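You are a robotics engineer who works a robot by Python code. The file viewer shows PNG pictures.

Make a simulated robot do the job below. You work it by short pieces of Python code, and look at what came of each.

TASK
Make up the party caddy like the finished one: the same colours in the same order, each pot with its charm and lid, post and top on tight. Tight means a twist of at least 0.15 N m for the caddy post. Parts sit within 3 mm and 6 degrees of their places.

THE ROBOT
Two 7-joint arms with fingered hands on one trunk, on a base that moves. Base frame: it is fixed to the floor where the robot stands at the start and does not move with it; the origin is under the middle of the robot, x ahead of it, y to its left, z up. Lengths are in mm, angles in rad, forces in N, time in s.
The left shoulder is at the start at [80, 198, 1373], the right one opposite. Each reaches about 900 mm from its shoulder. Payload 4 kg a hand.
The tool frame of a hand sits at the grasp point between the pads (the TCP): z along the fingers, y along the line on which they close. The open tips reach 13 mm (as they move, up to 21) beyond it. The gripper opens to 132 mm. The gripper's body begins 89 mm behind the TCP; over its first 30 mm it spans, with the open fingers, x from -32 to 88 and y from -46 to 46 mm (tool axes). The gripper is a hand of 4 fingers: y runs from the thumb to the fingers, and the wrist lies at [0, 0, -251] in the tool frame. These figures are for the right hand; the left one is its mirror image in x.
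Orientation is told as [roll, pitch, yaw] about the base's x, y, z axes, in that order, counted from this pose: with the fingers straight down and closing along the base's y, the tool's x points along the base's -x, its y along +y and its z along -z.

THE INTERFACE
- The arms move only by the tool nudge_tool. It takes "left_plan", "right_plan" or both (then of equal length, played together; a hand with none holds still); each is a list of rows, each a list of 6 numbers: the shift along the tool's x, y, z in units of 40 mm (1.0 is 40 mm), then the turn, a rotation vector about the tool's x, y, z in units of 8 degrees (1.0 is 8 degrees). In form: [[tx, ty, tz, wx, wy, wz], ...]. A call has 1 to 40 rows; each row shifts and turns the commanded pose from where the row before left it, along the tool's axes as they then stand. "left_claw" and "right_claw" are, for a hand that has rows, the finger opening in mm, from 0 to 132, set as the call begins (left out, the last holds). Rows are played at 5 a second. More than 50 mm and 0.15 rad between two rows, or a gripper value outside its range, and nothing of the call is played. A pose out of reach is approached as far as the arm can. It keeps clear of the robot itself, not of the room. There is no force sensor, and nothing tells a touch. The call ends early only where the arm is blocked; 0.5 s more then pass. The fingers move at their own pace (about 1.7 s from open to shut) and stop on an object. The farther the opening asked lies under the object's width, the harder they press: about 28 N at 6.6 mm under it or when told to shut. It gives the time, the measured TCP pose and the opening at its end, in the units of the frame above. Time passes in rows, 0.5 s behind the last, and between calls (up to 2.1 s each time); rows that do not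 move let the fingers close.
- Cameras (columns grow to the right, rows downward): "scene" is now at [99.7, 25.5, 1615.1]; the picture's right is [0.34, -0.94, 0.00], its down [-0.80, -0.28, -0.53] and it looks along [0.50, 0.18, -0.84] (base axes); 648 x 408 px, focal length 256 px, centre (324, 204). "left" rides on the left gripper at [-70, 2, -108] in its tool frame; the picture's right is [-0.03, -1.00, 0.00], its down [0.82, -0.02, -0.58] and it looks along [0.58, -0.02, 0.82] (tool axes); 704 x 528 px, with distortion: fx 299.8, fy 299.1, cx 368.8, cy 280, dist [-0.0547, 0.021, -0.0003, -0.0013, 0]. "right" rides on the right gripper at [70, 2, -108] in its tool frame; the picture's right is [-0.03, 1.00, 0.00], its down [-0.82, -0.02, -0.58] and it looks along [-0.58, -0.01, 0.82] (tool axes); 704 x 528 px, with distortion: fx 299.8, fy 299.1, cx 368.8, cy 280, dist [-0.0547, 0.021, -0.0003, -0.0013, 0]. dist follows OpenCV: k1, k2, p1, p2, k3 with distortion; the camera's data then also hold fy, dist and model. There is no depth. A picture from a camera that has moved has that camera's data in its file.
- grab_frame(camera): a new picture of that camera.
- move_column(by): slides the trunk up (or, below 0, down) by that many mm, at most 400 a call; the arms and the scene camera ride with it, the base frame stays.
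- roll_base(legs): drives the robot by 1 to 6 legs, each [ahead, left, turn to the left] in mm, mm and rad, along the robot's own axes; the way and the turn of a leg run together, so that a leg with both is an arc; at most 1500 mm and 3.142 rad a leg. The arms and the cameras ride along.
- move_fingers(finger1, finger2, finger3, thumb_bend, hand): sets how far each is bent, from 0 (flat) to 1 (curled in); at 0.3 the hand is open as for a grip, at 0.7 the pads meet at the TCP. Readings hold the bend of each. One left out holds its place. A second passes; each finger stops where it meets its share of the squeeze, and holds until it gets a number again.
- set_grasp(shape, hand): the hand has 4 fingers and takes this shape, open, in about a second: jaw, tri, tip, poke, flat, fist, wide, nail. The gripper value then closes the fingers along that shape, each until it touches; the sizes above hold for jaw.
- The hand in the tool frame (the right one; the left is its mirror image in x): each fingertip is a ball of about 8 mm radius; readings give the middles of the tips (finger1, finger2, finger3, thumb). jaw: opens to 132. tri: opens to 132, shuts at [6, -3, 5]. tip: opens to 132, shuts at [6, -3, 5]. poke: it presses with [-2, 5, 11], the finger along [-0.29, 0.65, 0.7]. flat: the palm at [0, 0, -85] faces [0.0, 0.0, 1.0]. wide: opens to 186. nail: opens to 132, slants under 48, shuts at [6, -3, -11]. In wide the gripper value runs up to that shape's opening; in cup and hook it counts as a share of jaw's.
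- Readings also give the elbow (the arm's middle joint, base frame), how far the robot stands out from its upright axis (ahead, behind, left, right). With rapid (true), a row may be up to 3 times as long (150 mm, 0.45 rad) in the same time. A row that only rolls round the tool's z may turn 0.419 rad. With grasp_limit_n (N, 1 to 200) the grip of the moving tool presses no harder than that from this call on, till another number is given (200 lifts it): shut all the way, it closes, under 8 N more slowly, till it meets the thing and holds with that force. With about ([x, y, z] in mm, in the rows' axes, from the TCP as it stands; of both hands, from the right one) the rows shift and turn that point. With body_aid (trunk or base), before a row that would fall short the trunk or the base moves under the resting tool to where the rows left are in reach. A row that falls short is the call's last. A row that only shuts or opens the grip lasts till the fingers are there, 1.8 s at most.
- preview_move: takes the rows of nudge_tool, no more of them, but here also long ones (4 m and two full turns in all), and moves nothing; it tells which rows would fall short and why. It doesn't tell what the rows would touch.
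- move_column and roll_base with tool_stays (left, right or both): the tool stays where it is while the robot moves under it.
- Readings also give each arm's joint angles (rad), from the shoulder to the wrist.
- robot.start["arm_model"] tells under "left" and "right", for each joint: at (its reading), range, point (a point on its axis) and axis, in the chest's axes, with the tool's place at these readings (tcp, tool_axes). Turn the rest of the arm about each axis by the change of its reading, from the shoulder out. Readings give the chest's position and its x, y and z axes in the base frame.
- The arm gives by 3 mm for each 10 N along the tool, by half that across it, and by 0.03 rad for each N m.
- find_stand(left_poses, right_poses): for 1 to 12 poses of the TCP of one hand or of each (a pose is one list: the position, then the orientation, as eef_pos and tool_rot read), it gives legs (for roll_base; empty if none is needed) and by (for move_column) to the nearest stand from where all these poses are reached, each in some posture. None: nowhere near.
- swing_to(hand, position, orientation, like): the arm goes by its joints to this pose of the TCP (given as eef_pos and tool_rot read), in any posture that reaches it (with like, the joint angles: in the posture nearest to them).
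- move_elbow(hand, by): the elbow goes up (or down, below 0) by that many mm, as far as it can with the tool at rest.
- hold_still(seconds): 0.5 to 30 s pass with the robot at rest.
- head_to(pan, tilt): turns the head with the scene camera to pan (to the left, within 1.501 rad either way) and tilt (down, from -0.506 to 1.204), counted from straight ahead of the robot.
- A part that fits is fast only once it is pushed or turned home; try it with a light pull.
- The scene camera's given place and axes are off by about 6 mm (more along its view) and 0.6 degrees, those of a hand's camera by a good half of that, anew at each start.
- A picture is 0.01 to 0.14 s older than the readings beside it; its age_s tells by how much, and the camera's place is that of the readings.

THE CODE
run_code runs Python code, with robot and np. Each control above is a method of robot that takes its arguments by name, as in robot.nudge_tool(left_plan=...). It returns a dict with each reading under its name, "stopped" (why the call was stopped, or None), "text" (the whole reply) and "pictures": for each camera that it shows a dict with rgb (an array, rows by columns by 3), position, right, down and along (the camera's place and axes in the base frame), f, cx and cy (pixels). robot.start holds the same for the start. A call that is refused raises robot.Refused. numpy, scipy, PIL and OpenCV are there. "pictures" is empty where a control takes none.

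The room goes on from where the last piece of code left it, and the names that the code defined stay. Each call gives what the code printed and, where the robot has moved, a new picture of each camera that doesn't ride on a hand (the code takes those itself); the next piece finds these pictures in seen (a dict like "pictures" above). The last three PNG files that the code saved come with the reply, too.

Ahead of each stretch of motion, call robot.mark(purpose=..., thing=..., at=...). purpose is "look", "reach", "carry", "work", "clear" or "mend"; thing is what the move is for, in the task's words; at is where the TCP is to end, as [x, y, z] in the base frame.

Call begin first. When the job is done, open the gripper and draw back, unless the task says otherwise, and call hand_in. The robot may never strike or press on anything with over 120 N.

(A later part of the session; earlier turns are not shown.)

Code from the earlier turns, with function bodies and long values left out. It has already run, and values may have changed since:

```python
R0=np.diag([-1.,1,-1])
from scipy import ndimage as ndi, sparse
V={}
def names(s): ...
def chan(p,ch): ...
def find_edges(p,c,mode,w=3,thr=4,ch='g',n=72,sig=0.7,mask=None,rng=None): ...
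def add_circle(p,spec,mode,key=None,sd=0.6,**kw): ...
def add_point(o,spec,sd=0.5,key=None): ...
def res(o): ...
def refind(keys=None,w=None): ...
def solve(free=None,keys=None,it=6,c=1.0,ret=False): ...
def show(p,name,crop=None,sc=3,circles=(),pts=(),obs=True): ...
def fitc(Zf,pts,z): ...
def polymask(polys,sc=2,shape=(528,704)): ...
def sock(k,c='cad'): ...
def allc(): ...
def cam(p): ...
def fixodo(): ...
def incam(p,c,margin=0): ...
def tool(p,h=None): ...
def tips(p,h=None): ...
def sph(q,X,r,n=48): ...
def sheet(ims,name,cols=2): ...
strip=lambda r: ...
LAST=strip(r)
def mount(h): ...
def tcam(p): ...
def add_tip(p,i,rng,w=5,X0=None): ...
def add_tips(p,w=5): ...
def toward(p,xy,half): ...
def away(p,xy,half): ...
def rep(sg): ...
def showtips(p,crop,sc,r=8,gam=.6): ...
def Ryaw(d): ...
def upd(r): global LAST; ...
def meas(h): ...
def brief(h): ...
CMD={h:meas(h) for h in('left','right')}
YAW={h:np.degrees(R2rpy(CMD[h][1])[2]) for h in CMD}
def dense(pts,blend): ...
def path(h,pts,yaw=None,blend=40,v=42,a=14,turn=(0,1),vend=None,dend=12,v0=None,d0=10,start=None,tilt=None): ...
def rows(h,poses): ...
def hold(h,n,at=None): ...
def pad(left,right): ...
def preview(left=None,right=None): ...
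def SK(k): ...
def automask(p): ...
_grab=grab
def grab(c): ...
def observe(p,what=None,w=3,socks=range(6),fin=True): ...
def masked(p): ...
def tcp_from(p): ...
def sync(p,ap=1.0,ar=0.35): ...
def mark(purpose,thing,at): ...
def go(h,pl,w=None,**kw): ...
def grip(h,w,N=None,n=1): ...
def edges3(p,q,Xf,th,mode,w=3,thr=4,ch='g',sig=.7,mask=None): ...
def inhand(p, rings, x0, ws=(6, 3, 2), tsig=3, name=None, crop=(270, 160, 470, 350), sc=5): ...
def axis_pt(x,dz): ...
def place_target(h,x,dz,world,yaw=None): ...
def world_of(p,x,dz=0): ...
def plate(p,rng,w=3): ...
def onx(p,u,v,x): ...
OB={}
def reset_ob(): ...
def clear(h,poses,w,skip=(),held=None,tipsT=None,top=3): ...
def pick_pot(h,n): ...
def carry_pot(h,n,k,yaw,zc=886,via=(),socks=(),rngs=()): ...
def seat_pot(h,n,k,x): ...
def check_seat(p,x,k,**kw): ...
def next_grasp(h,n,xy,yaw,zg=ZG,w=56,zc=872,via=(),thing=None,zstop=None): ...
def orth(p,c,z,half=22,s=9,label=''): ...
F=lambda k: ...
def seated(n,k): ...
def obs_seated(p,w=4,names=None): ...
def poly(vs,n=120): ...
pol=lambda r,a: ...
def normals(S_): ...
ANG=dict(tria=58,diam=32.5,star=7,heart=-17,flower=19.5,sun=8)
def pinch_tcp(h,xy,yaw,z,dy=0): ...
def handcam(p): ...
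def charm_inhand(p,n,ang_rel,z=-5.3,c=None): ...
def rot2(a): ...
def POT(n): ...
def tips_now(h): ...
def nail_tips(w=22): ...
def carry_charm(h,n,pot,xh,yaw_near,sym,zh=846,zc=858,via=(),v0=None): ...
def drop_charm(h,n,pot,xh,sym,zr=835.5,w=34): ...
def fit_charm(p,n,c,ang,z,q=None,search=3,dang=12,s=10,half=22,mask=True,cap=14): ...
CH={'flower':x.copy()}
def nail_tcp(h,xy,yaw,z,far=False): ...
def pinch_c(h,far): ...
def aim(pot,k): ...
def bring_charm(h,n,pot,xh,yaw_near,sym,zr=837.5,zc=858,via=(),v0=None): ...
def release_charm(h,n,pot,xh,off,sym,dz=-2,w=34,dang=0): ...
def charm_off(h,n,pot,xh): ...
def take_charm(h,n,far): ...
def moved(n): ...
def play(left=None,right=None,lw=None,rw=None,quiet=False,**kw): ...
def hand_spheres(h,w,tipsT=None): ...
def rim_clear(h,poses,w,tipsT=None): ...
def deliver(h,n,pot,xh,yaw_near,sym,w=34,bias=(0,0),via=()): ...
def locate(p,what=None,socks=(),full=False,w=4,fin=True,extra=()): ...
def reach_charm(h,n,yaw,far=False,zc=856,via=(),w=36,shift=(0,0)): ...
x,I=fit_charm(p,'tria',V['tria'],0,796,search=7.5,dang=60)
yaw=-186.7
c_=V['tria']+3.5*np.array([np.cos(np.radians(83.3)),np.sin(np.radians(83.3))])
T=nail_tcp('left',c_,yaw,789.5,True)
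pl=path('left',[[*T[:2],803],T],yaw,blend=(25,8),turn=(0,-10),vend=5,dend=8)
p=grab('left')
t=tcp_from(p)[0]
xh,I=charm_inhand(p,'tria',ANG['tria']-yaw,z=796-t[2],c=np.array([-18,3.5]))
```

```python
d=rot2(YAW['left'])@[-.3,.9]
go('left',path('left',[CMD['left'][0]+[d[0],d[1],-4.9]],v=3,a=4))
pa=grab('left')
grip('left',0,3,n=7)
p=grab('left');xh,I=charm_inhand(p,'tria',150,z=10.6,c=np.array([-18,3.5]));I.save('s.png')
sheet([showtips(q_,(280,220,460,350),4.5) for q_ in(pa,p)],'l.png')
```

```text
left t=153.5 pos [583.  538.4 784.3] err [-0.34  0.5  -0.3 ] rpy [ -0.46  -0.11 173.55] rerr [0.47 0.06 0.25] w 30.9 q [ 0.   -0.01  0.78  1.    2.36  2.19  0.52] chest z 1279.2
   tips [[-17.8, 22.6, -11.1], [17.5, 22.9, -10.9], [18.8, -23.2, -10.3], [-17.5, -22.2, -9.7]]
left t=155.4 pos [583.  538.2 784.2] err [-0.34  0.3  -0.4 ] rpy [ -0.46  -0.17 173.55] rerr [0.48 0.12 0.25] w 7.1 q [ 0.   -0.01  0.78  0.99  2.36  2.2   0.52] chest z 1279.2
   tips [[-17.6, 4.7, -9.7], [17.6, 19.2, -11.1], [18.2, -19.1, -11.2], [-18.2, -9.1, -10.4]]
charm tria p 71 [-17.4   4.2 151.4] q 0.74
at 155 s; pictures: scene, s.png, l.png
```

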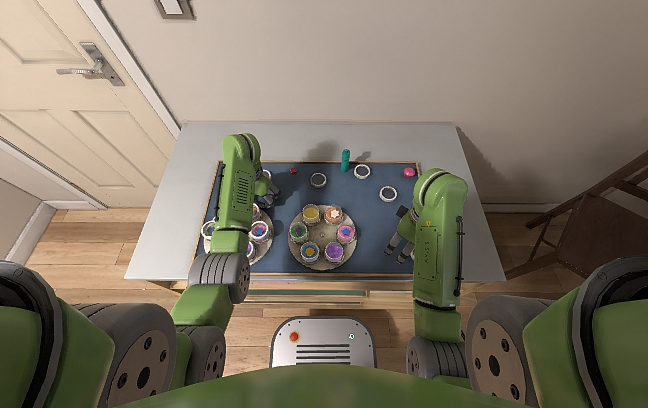

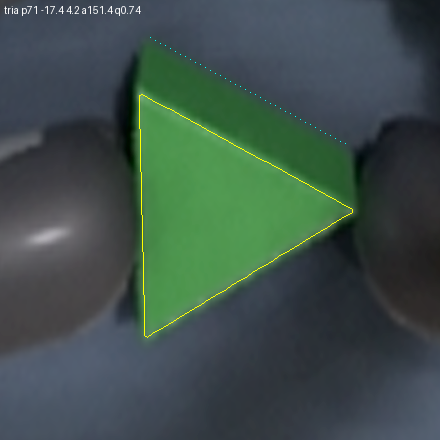

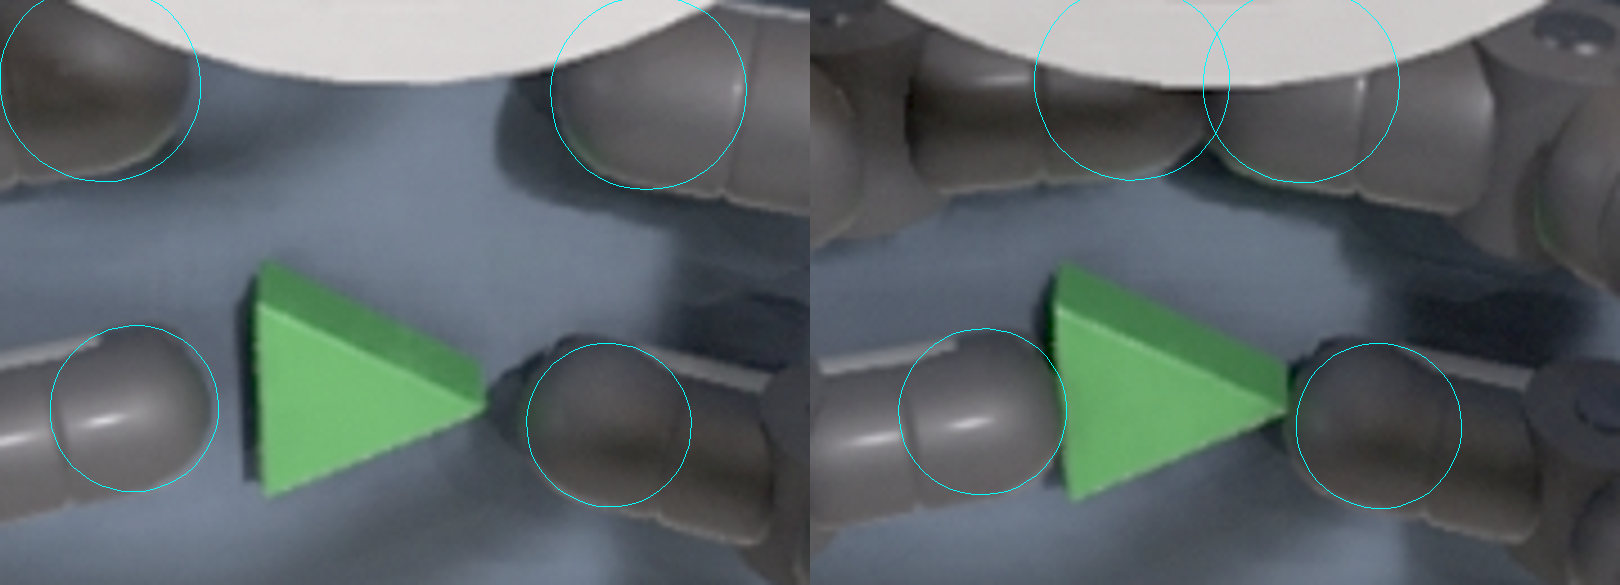

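```python
p=grab('left');locate(p,extra=obs_seated(p)+[add_circle(p,(sock(5,'fin'),'zfl','Rl'),'-',w=3,thr=5,ch='min',rng=(-70,60))]);t=tcp_from(p)[0];print(t,CMD['left'][0])
for z in(10,11,12): xh,I=charm_inhand(p,'tria',150,z=z,c=np.array([-18,3.5]))
x,I=fit_charm(p,'tria',V['tria'],-36,796);print(tips_now('left'))
showtips(p,(320,270,440,345),12).save('l.png')
```

```text
pic 72 corr [ 0.19  0.13 -0.35  3.32  0.06 -0.56] +- [0.1  0.07 0.21] n 106 med|r| 0.06
[583.11 538.36 785.96] [583.34 537.9  784.6 ]
charm tria p 72 [-17.91   4.22 151.4 ] q 0.74
charm tria p 72 [-17.06   4.19 151.41] q 0.75
charm tria p 72 [-16.21   4.16 151.38] q 0.76
charm tria p 72 [600.36 532.09 -35.21] q 0.75
[[-17.87   5.02  -9.4 ]
 [ 17.99  18.93 -10.4 ]
 [ 17.65 -18.28 -10.4 ]
 [-18.4   -8.    -9.4 ]]
at 155 s; pictures: scene, l.png
```

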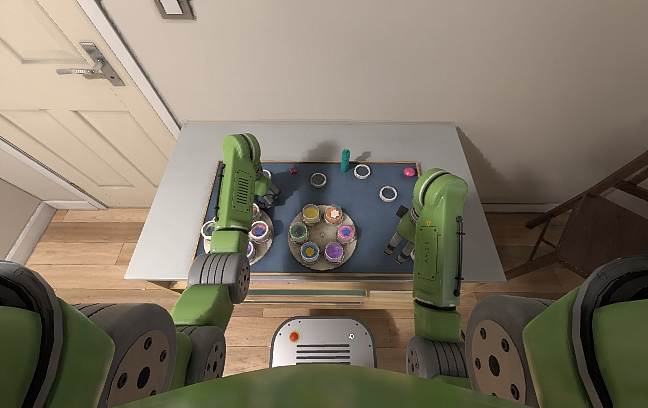

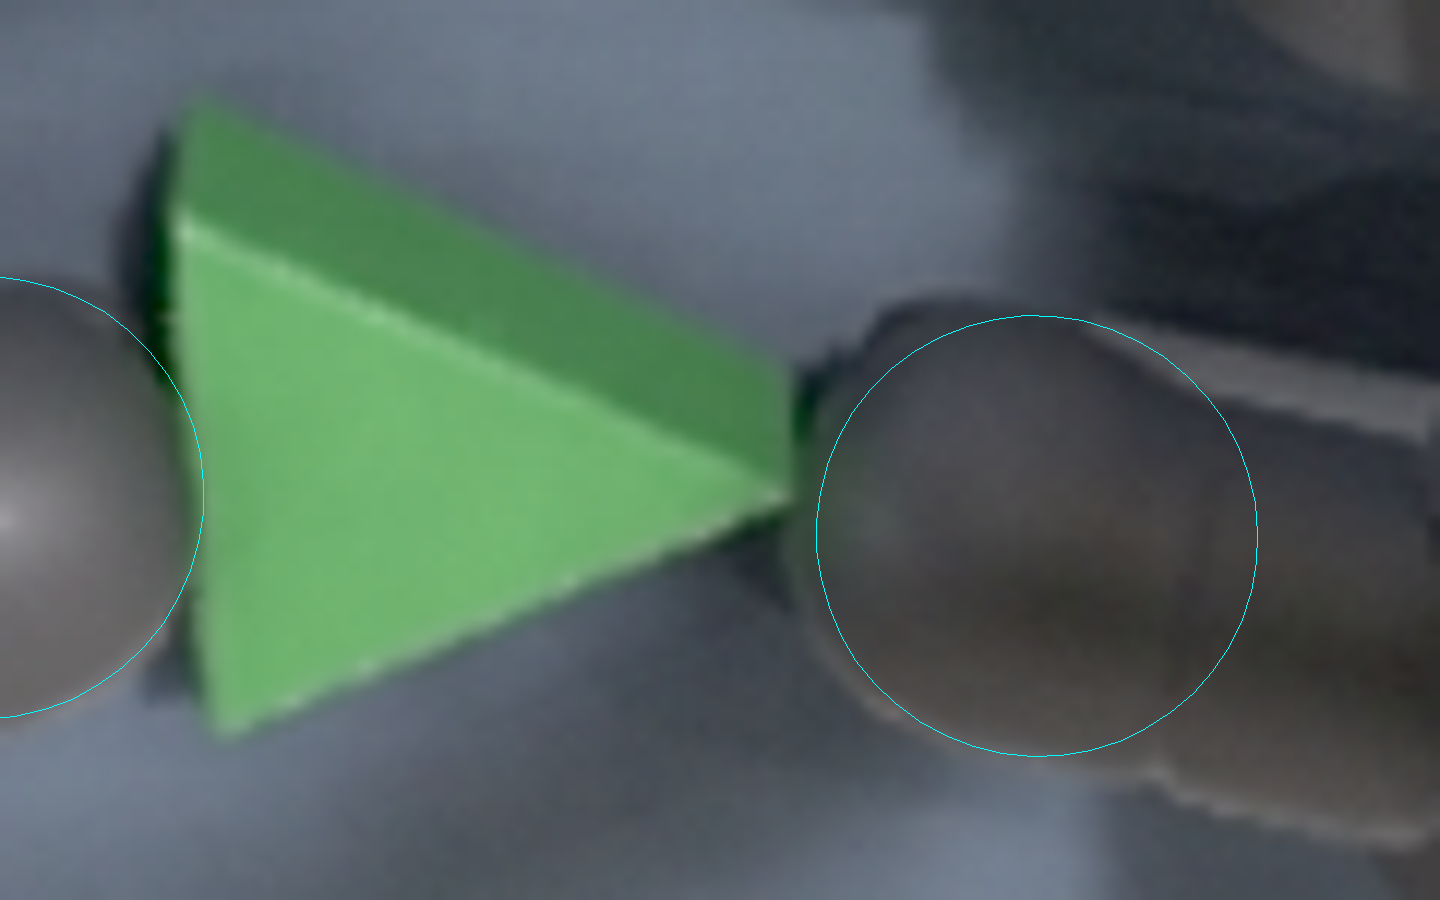

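```python
mark('carry','triangle charm into the purple pot',[*POT('purple'),836])
go('left',hold('left',2)+path('left',[CMD['left'][0]+[0,0,14]],v=5,a=3))
p=grab('left');xh,I=charm_inhand(p,'tria',151,z=10,c=np.array([-18,3.5]));I.save('s.png');showtips(p,(280,220,460,350),7).save('l.png')
```

```text
left t=157.0 pos [583.  537.8 799.5] err [-0.34 -0.1   0.9 ] rpy [ -0.46  -0.11 173.55] rerr [0.47 0.06 0.25] w 7.1 q [ 0.   -0.02  0.81  1.    2.33  2.24  0.49] chest z 1279.1
   tips [[-17.9, 3.8, -10.3], [17.6, 18.8, -11.3], [18.1, -16.6, -11.4], [-18.2, -7.6, -11.0]]
charm tria p 73 [-18.04   4.25 153.02] q 0.74
at 157 s; pictures: scene, s.png, l.png
```

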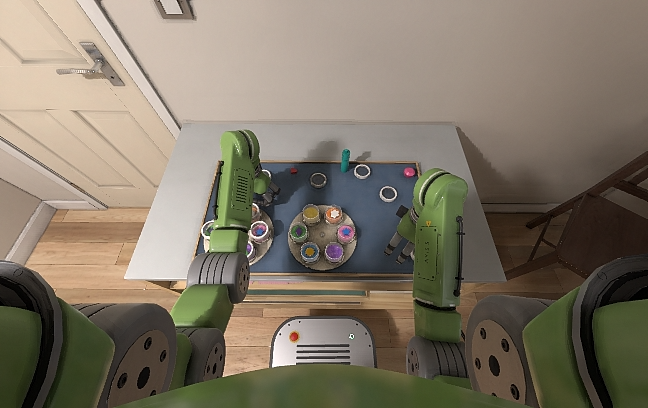

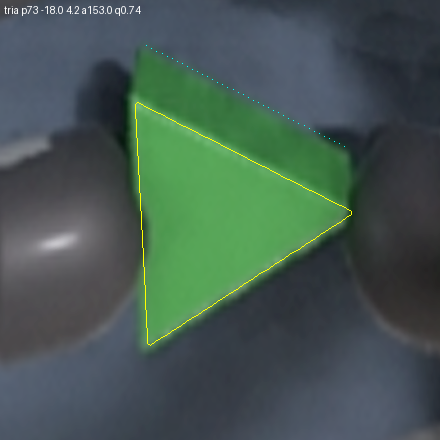

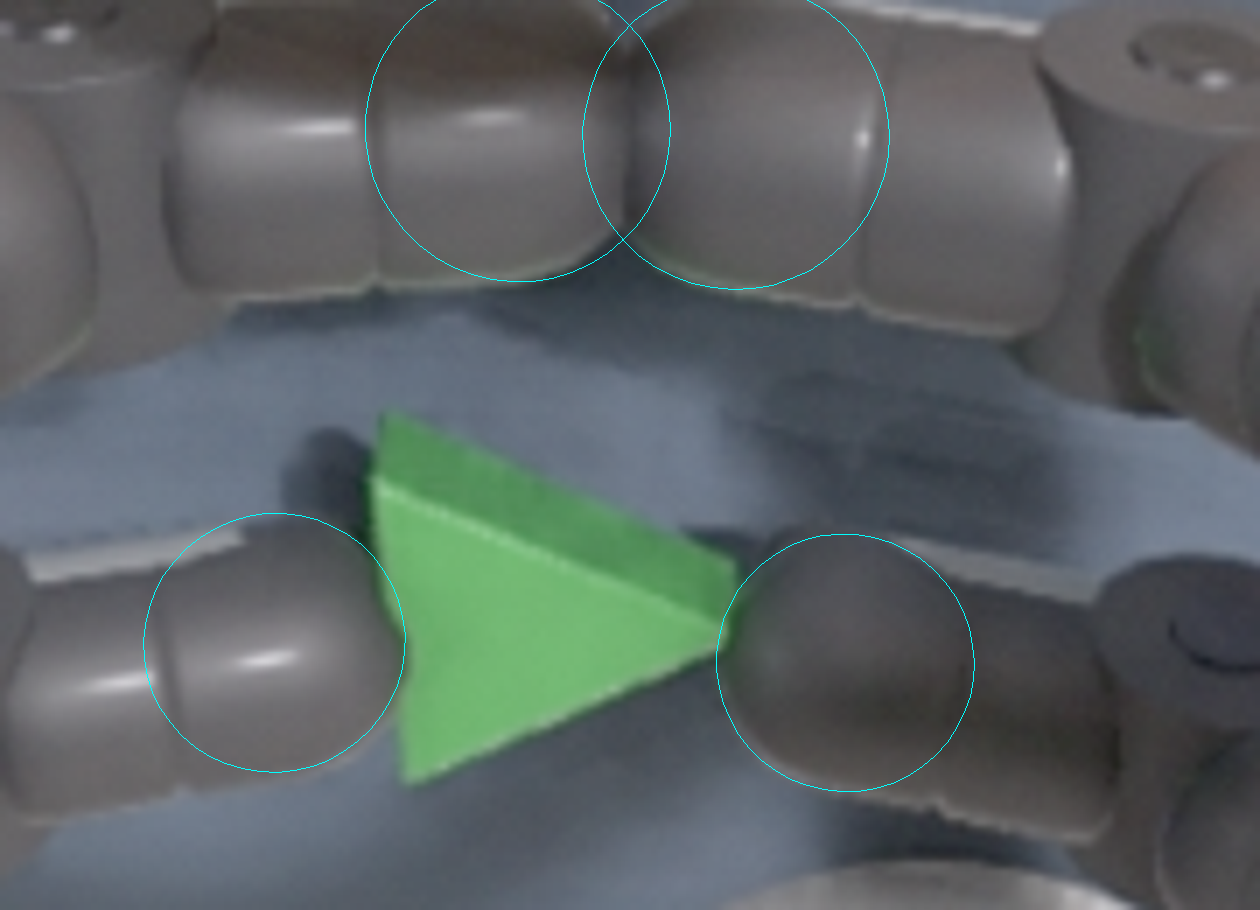

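```python
_ci=charm_inhand
p,xh,I,off=bring_charm('left','tria','purple',xh,-145,120,zr=838)
I.save('s.png');show(p,'l.png',(200,150,540,400),4)
```

```text
[('purple', 5.0), ('finplate', 10.3), ('fin5', 14.9)] yaw -144.6151753015201
left t=160.8 pos [417.7 267.  837.5] err [ 1.39 -2.06 -0.5 ] rpy [  -0.11    0.29 -144.73] rerr [ 0.26 -0.17 -0.11] w 7.1 q [-0.78 -0.32  0.75  1.62  1.87  2.83  1.54] chest z 1276.4
   tips [[-17.9, 3.8, -10.3], [17.6, 18.8, -11.3], [18.1, -16.6, -11.4], [-18.2, -7.6, -11.0]]
charm tria p 74 [-17.4    4.48 153.27] q 0.73
pic 74 corr [ 0.12 -0.34 -0.62  0.24 -1.34 -0.74] +- [0.32 0.31 0.34] n 219 med|r| 0.08
tcp-cmd [ 0.33 -1.59  0.07] charm off [-0.06 -2.21] angle 0.2537370155097918
at 161 s; pictures: scene, s.png, l.png
```

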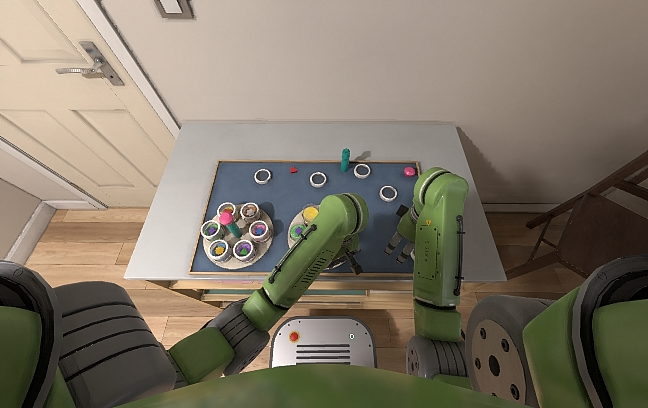

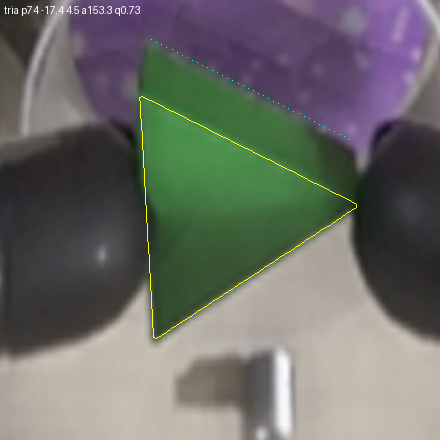

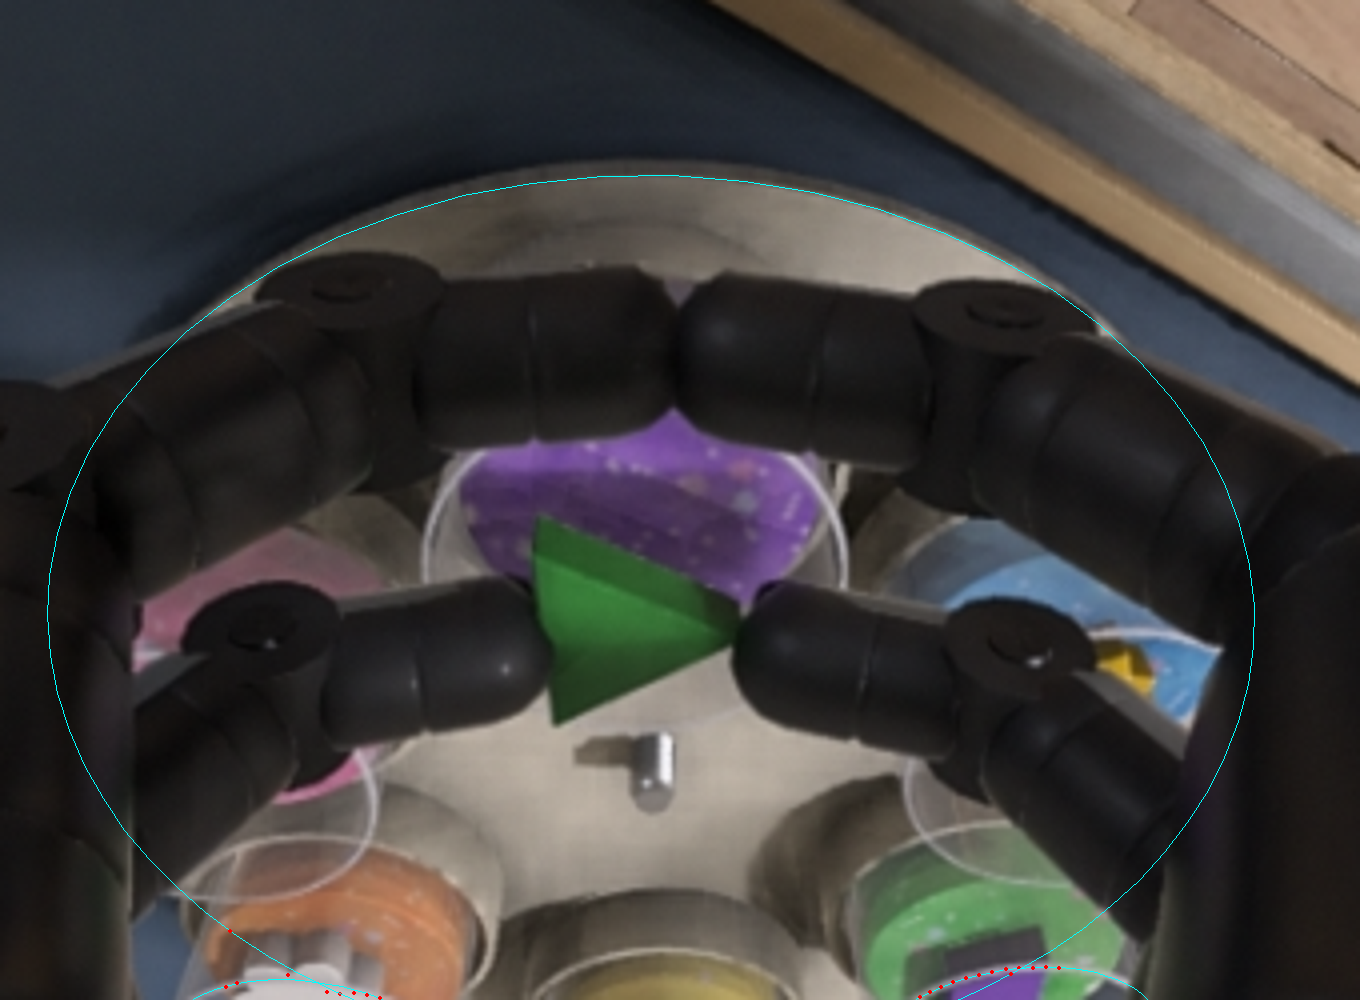

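```python
def automask2(p):
    m=automask(p);a=p['rgb'].astype(int);g=ndi.uniform_filter(a.max(2).astype(float),3)
    ref=np.percentile(g[m&(np.arange(528)[:,None]<400)],45)
    dark=ndi.binary_opening(g<max(ref*1.35,ref+18),iterations=2)
    out=m&ndi.binary_dilation(dark,iterations=3);out[455:]=True;return out
def grab(c):
    p=_grab(c)
    if c!='scene': p['mask']=automask2(p)
    return p
p=grab('left');xh,I=charm_inhand(p,'tria',153,z=10,c=xh[:2]);locate(p,extra=obs_seated(p))
t,R=tcp_from(p);off=(t+R@R0@[*xh[:2],10])[:2]-POT('purple');print(t-CMD['left'][0],off,POT('purple')-SK(3))
show(masked(p),'s.png',None,2)
pb,I2=release_charm('left','tria','purple',xh,off,120,dz=835.8-t[2],w=31);sheet([I,I2],'r.png');show(pb,'l.png',(200,150,540,400),4)
```

```text
charm tria p 75 [-17.82   4.49 153.19] q 0.74
pic 75 corr [-0.45 -0.61 -1.25  1.5   0.73 -2.05] +- [0.16 0.18 0.23] n 329 med|r| 0.15
[ 0.11 -1.45 -0.09] [ 0.06 -1.78] [-0.26 -0.04]
left t=164.9 pos [417.3 271.4 834.1] err [ 1.04  0.56 -1.79] rpy [  -0.11    0.29 -144.61] rerr [ 0.26 -0.17  0.  ] w 7.1 q [-0.78 -0.31  0.73  1.63  1.88  2.82  1.55] chest z 1276.4
   tips [[-17.9, 3.8, -10.3], [17.6, 18.8, -11.3], [18.1, -16.6, -11.4], [-18.2, -7.6, -11.0]]
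pic 76 corr [-1.41 -0.73 -0.52  1.16  0.98 -1.51] +- [0.17 0.17 0.24] n 304 med|r| 0.15
before release [0.58 0.27] 834.92828943764
left t=166.8 pos [417.3 271.3 834.2] err [ 1.04  0.46 -1.69] rpy [  -0.11    0.29 -144.73] rerr [ 0.26 -0.17 -0.11] w 29.8 q [-0.78 -0.31  0.73  1.63  1.88  2.82  1.55] chest z 1276.4
   tips [[-17.9, 23.0, -11.1], [17.8, 23.2, -11.7], [17.3, -23.6, -10.2], [-18.2, -23.7, -10.6]]
pic 77 corr [-1.53 -0.64 -0.67  1.45  1.22 -1.72] +- [0.17 0.17 0.18] n 382 med|r| 0.14
tcp-cmd [ 0.67 -1.36 -0.67]
charm tria p 77 [431.15 278.42  12.92] q 0.73
LANDED [-2.33  2.38] 4.524660345543179
at 167 s; pictures: scene, s.png, r.png, l.png
```

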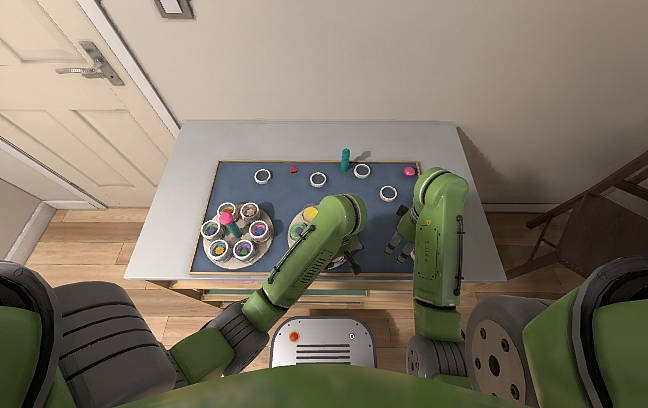

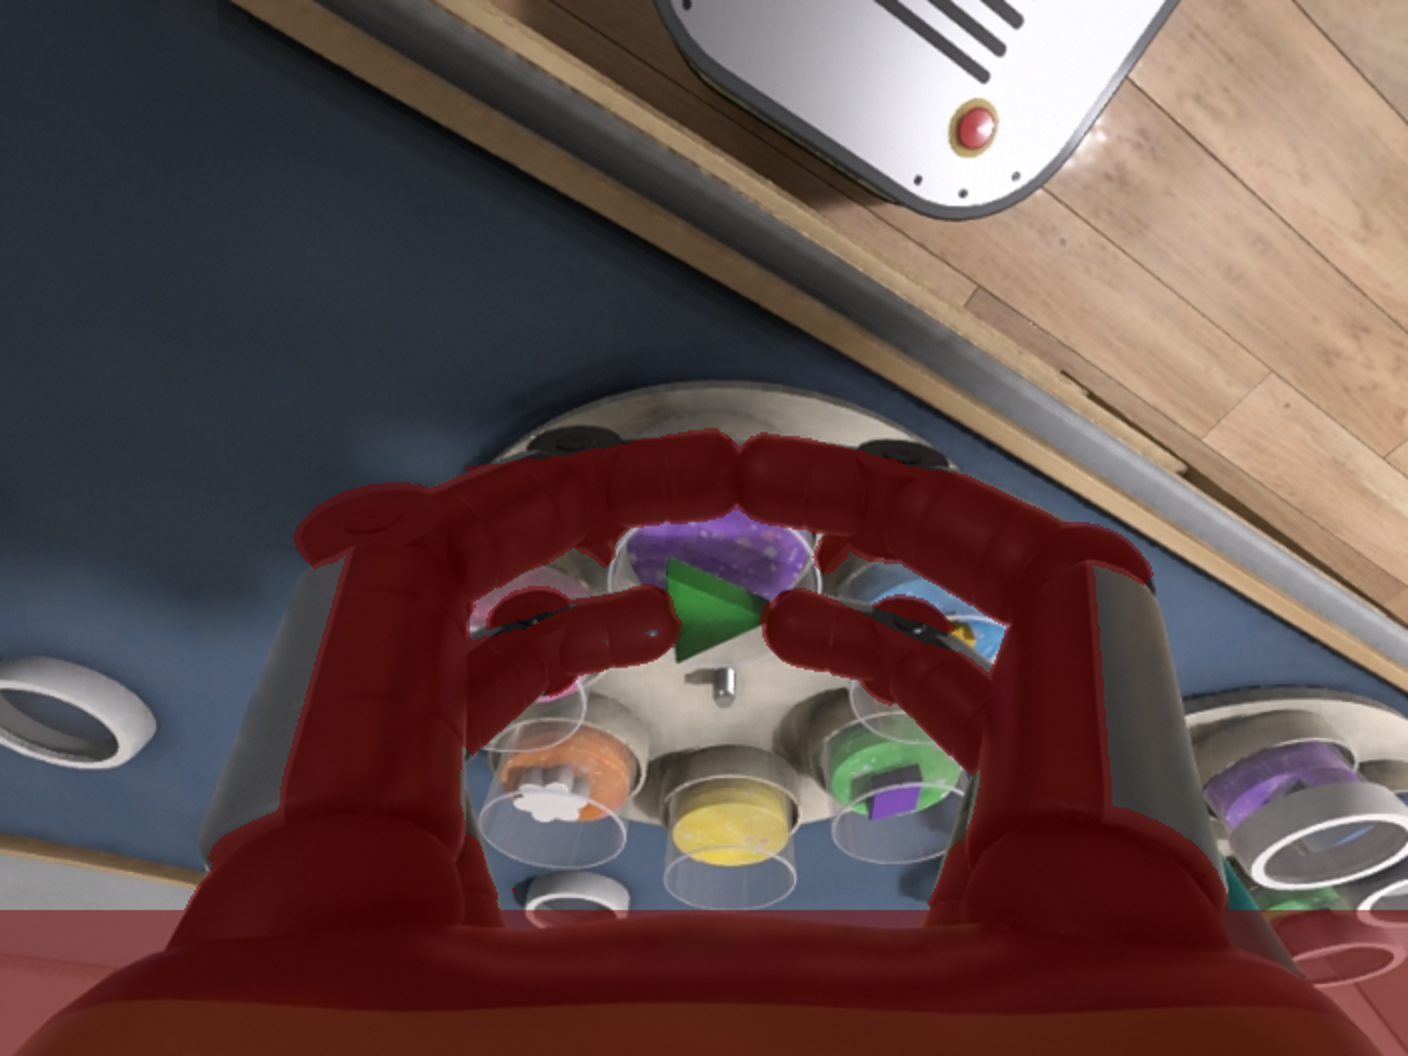

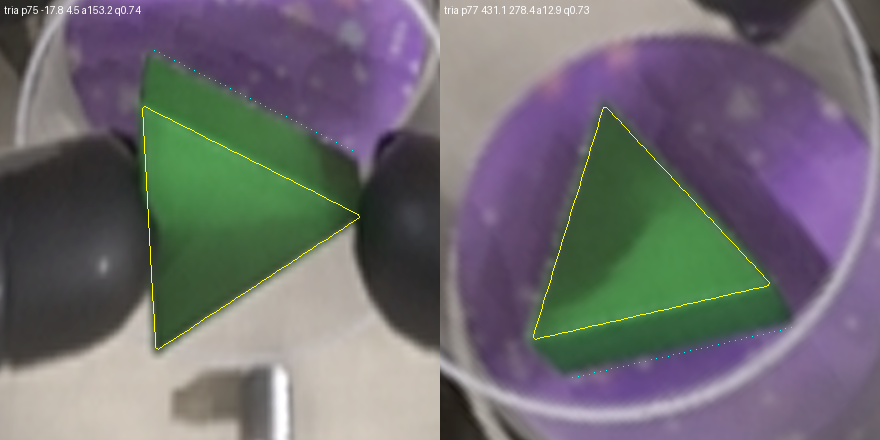

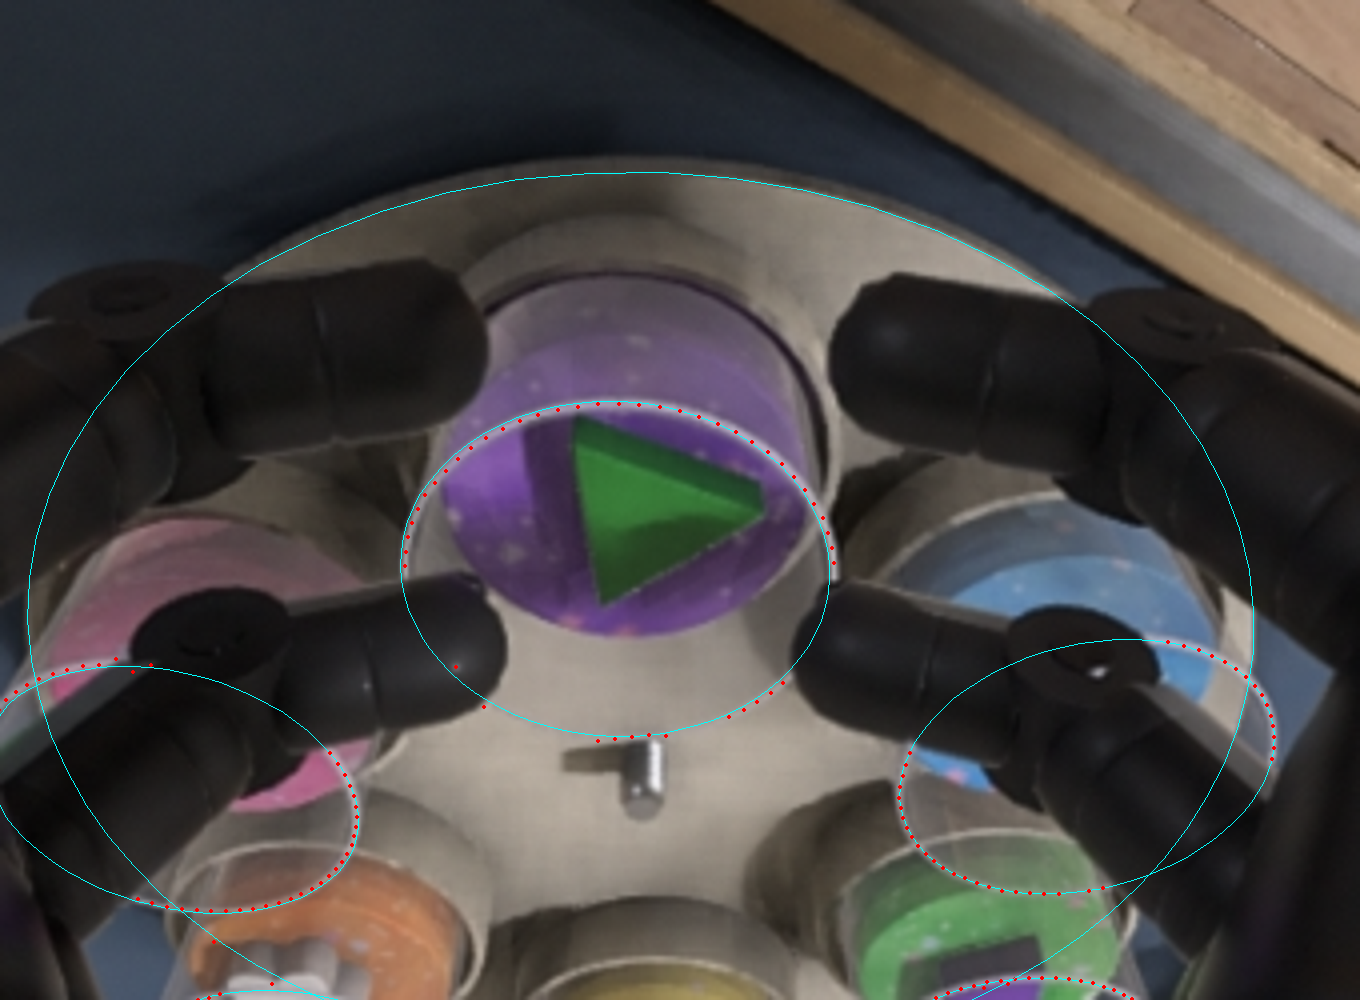

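```python
solve(['Spurple','Spink'],it=3);print(POT('purple')-SK(3),POT('pink')-SK(4),CH['tria'][:2]-POT('purple'))
p=reach_charm('left','heart',-206,far=True,w=36,shift=(4,0))
t=tcp_from(p)[0]
xh,I=charm_inhand(p,'heart',ANG['heart']+206,z=10,c=np.array([-14,0.]));I.save('s.png');show(p,'l.png',(250,200,490,400),4)
```

```text
[-0.46  0.56] [ 0.71 -0.64] [-2.13  1.78]
[('purple', 2.9), ('heart', 4.3), ('blue', 11.2), ('lidE', 16.9)] 4.4
left t=170.1 pos [702.8 466.4 785.5] err [ 1.08 -0.14  1.  ] rpy [ -0.23   0.06 154.3 ] rerr [ 0.18 -0.15  0.3 ] w 34.9 q [-0.16  0.63  0.28  0.68  2.51  1.94  0.49] chest z 1275.6
   tips [[-18.0, 26.0, -12.1], [17.7, 26.1, -10.9], [17.5, -26.1, -11.1], [-18.5, -26.3, -10.7]]
pic 78 corr [ 0.32  0.21 -0.25 -0.67 -1.01 -0.56] +- [0.16 0.23 0.12] n 78 med|r| 0.05
tcp [703.36 466.78 786.4 ] [1.64 0.24 1.9 ]
charm heart p 78 [-12.8    0.97 180.5 ] q 0.82
at 170 s; pictures: scene, s.png, l.png
```

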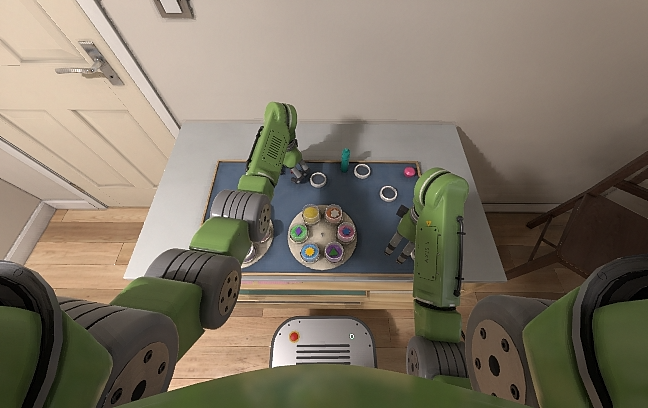

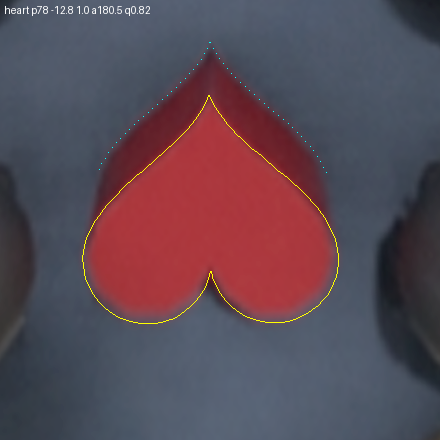

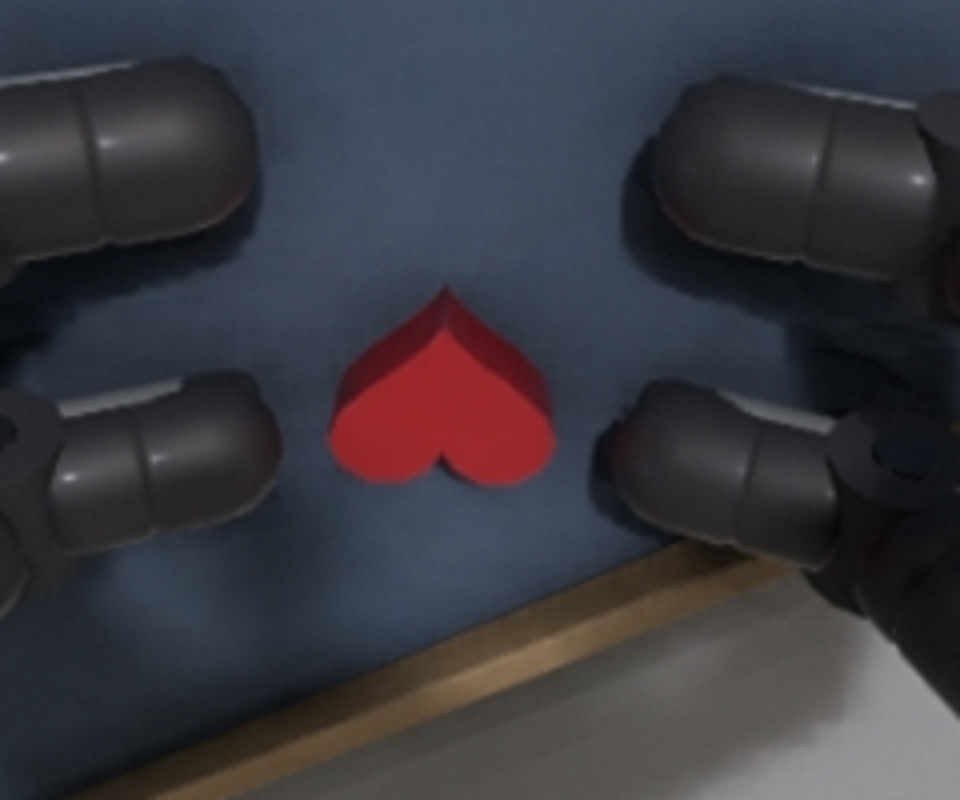

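```python
grip('left',0,4,n=9)
mark('carry','heart charm into the yellow pot',[*POT('yellow'),836])
go('left',hold('left',1)+path('left',[CMD['left'][0]+[0,0,16]],v=6,a=4))
p=grab('left');xh,I=charm_inhand(p,'heart',180,z=10,c=np.array([-13,0.]));I.save('s.png');show(p,'l.png',(250,200,490,400),4)
```

```text
left t=172.4 pos [701.7 466.3 785.4] err [-0.02 -0.24  0.9 ] rpy [ -0.34   0.06 154.3 ] rerr [ 0.28 -0.2   0.3 ] w 7.7 q [-0.16  0.63  0.28  0.69  2.5   1.94  0.49] chest z 1275.5
   tips [[-18.1, 6.5, -9.9], [17.9, 21.0, -11.1], [17.8, -19.6, -11.8], [-18.0, -7.9, -10.2]]
left t=173.7 pos [702.6 467.3 801.9] err [0.88 0.76 1.4 ] rpy [ -0.17  -0.06 154.35] rerr [ 0.18 -0.02  0.35] w 7.7 q [-0.16  0.61  0.33  0.71  2.47  2.01  0.45] chest z 1275.5
   tips [[-18.2, 4.4, -10.6], [17.4, 20.3, -11.1], [18.4, -18.4, -10.9], [-18.0, -8.6, -10.7]]
charm heart p 79 [-14.41   1.01 180.51] q 0.81
at 174 s; pictures: scene, s.png, l.png
```

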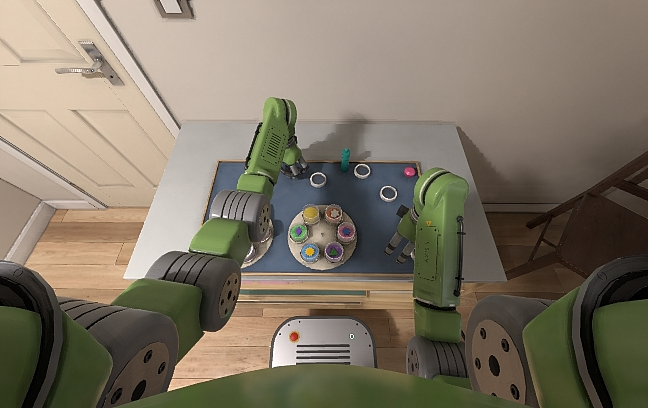

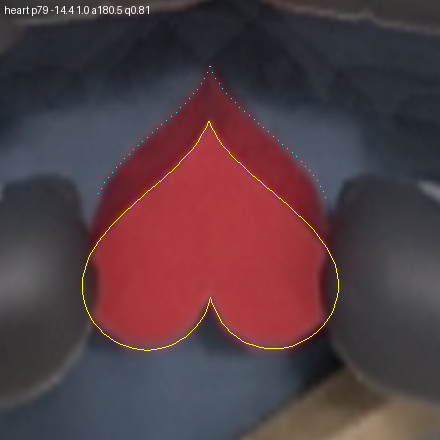

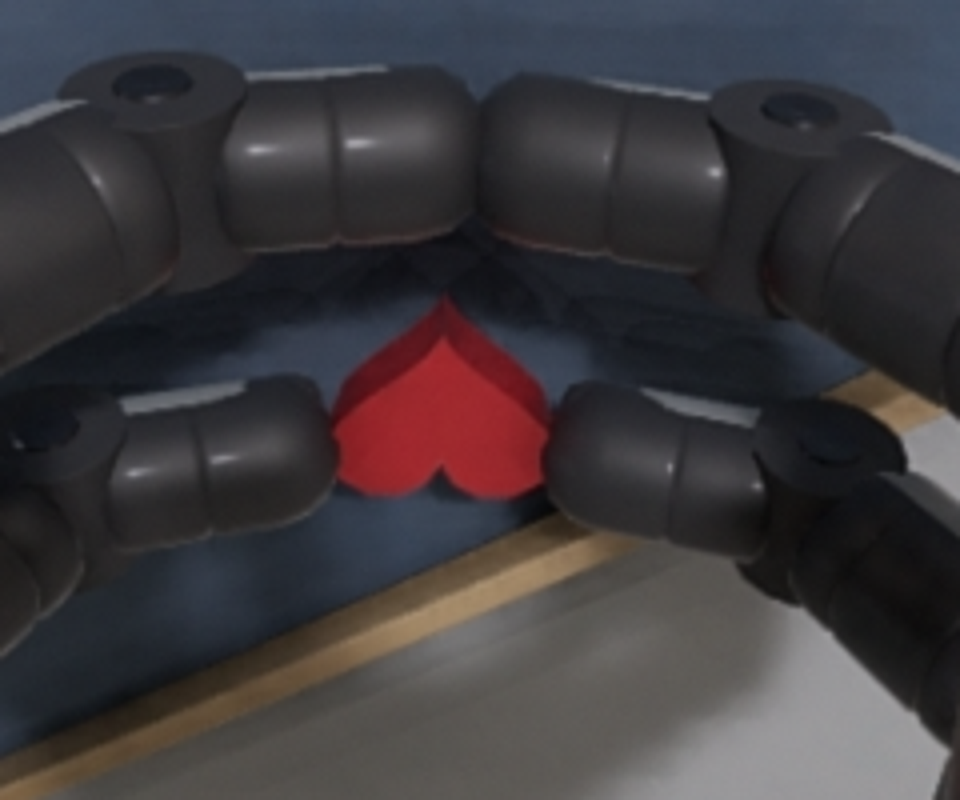

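```python
p,xh,I,off=bring_charm('left','heart','yellow',xh,-172,360,zr=838.5)
xh,I=charm_inhand(p,'heart',xh[2],z=10.2,c=xh[:2]);t,R=tcp_from(p);off=(t+R@R0@[*xh[:2],10.2])[:2]-POT('yellow')
I.save('r.png')
pb,I2=release_charm('left','heart','yellow',xh,off-rot2(YAW['left'])@[0,.4],360,dz=float(np.clip(836.2-t[2],-4,0)),w=35,dang=-((xh[2]+YAW['left']-8.4+180)%360-180))
sheet([I,I2],'r.png');show(pb,'l.png',None,2)
```

```text
[('yellow', 5.5), ('green', 7.5), ('orange', 15.4)] yaw -172.1066512322729
left t=176.9 pos [530.3 363.5 837.3] err [ 0.4  0.6 -1.2] rpy [  -0.4     0.06 -172.29] rerr [ 0.41 -0.   -0.18] w 7.6 q [-0.42 -0.16  0.82  1.31  2.08  2.59  0.91] chest z 1279.9
   tips [[-18.2, 4.4, -10.6], [17.4, 20.3, -11.1], [18.4, -18.4, -10.9], [-18.0, -8.6, -10.7]]
charm heart p 80 [-14.     1.09 179.95] q 0.72
pic 80 corr [ 0.81 -0.26 -1.05  0.29  1.38 -1.26] +- [0.09 0.09 0.07] n 312 med|r| 0.15
tcp-cmd [-0.44 -0.3  -0.58] charm off [-0.84 -0.49] angle -0.5547017243074777
charm heart p 80 [-14.23   1.09 180.02] q 0.72
left t=178.9 pos [531.1 361.1 837. ] err [ 0.54 -1.87  0.22] rpy [  -0.23    0.   -171.77] rerr [ 0.23  0.03 -0.16] w 7.6 q [-0.42 -0.15  0.82  1.3   2.08  2.59  0.92] chest z 1279.9
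   tips [[-18.2, 4.4, -10.6], [17.4, 20.3, -11.1], [18.4, -18.4, -10.9], [-18.0, -8.6, -10.7]]
pic 81 corr [-0.3  -0.39 -0.17  0.35  0.21 -0.52] +- [0.09 0.08 0.06] n 308 med|r| 0.13
before release [ 0.16 -0.56] 837.3644245303647
left t=180.7 pos [531.  361.1 837. ] err [ 0.44 -1.87  0.22] rpy [  -0.23    0.   -171.77] rerr [ 0.23  0.03 -0.16] w 34.8 q [-0.42 -0.15  0.82  1.3   2.08  2.59  0.92] chest z 1279.9
   tips [[-17.9, 26.1, -11.3], [18.1, 24.1, -11.6], [17.8, -24.5, -11.2], [-18.4, -26.0, -10.6]]
pic 82 corr [-0.28 -0.43 -0.04  0.61  0.35 -0.47] +- [0.08 0.08 0.06] n 347 med|r| 0.12
tcp-cmd [-0.39 -0.6   0.56]
charm heart p 82 [539.15 360.91   5.37] q 0.57
LANDED [-5.16 -2.97] -3.03049425137163
at 181 s; pictures: scene, r.png, l.png
```

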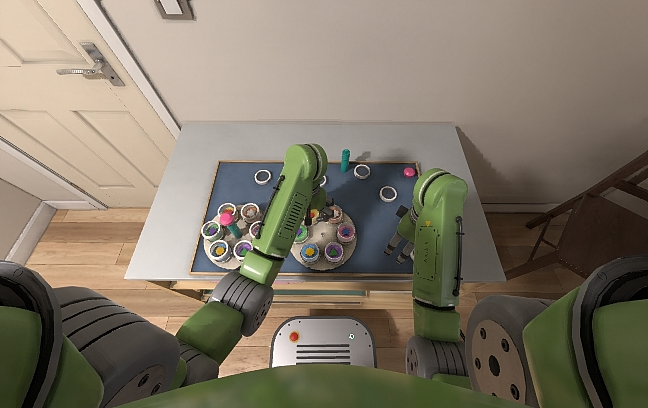

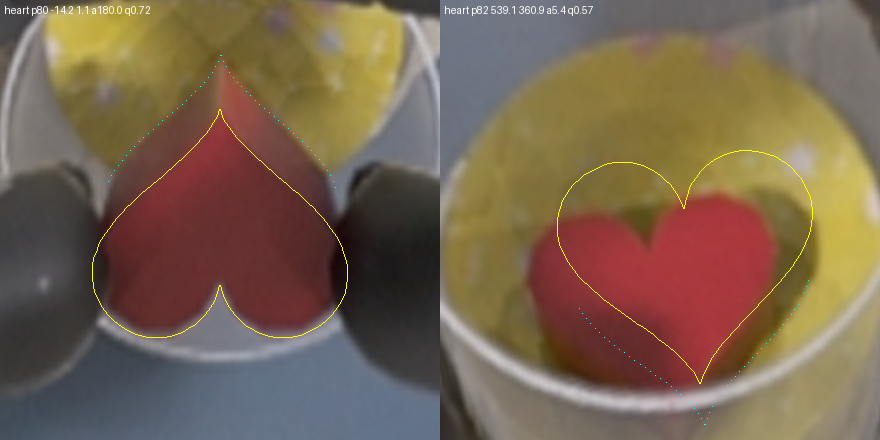

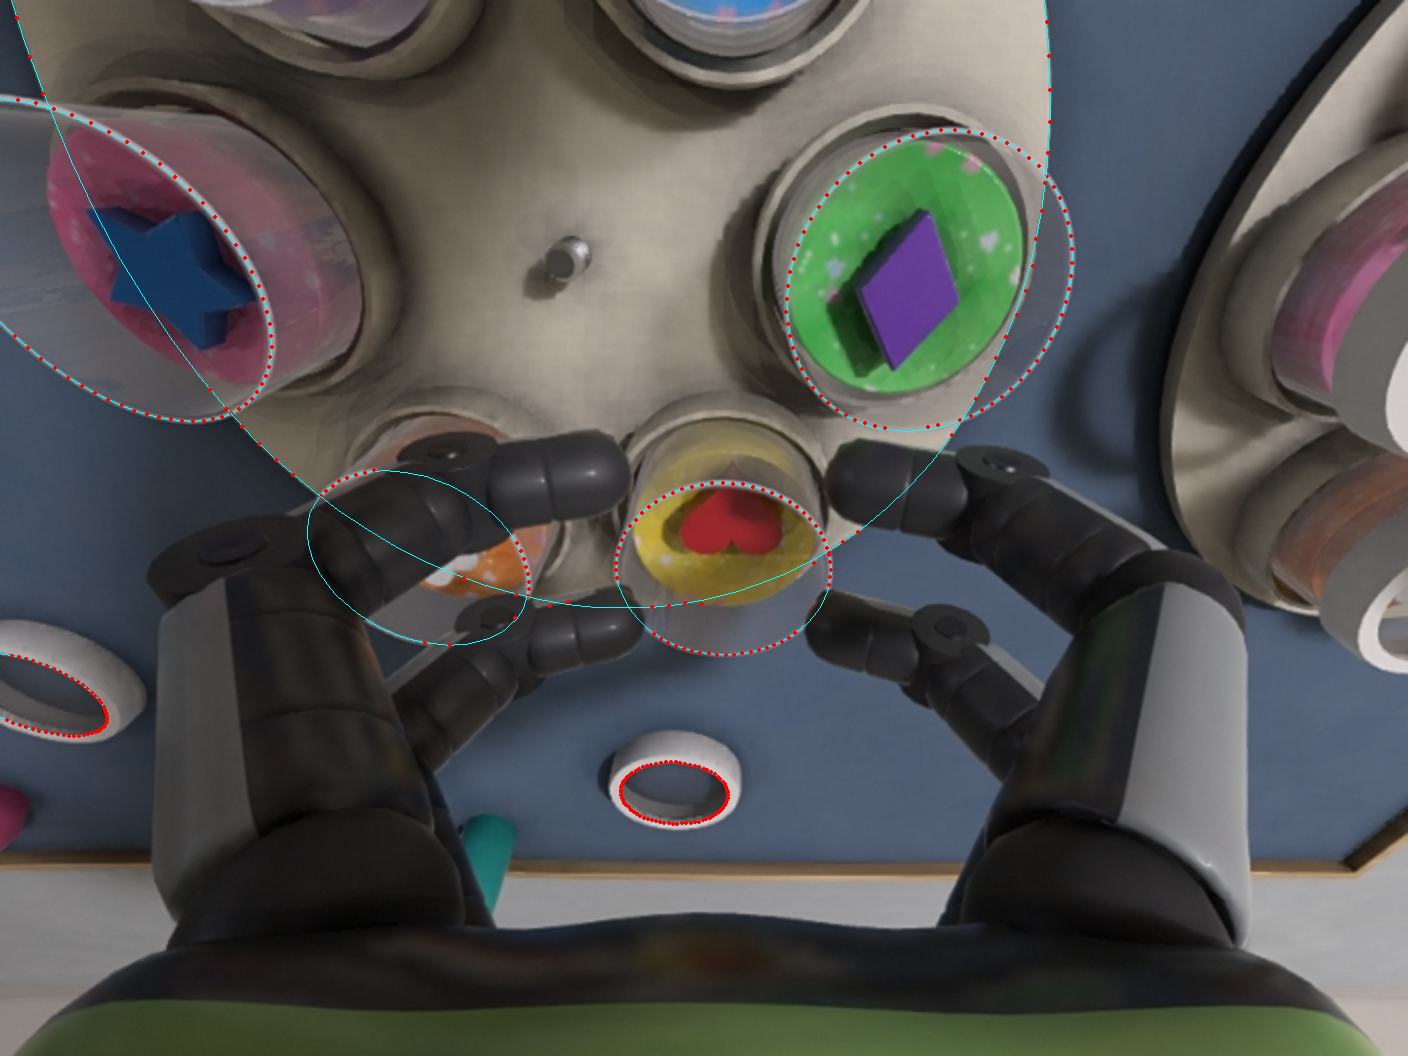

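```python
x,I0=fit_charm(pb,'heart',POT('yellow')+[-8,1],8.4,824,search=4,dang=16);CH['heart']=x;print(x[:2]-POT('yellow'))
pt=x[:2]+rot2(x[2])@[1.5,0]
T=np.r_[pt,0]-Ryaw(-171.6)@[-18,40,0];T[2]=866
mark('mend','heart charm: slide it to the middle of its pot',[*T[:2],846])
go('left',path('left',[[*CMD['left'][0][:2],860],T],-171.6,blend=(15,25)))
upd(robot.move_fingers(finger1=0,hand='left'));brief('left');print(LAST['left_bend'])
p=grab('left');locate(p,extra=obs_seated(p));print(tcp_from(p)[0]-CMD['left'][0])
x,I=fit_charm(p,'heart',x[:2],8.4,824,search=3,dang=16);sheet([I0,I],'s.png');showtips(p,(0,0,704,528),2,gam=.9).save('l.png')
```

```text
charm heart p 82 [534.8  363.97   8.56] q 0.76
[-9.51  0.09]
left t=182.0 pos [548.7 407.6 864.8] err [ 0.46  1.21 -1.2 ] rpy [  -0.11    0.   -171.77] rerr [ 0.11  0.02 -0.17] w 35.1 q [-0.3  -0.15  0.95  1.21  2.01  2.68  0.73] chest z 1279.9
   tips [[-17.9, 26.1, -11.3], [18.1, 24.1, -11.6], [17.7, -26.6, -10.7], [-18.4, -26.0, -10.6]]
left t=183.3 pos [548.5 407.2 864.6] err [ 0.26  0.81 -1.4 ] rpy [  -0.23    0.   -171.77] rerr [ 0.23  0.03 -0.17] w 42.9 q [-0.3  -0.16  0.95  1.21  2.01  2.68  0.73] chest z 1279.9
   tips [[-18.0, 31.8, -7.3], [18.1, 24.1, -11.6], [17.7, -26.6, -10.7], [-18.4, -26.0, -10.6]]
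[0.59, 0.64, 0.64, 0.48]
pic 83 corr [ 0.06 -1.44 -0.51 -0.37 -0.26 -0.24] +- [0.15 0.16 0.13] n 254 med|r| 0.11
[-0.08  0.85 -0.88]
charm heart p 83 [534.47 363.27   9.02] q 0.71
at 183 s; pictures: scene, s.png, l.png
```

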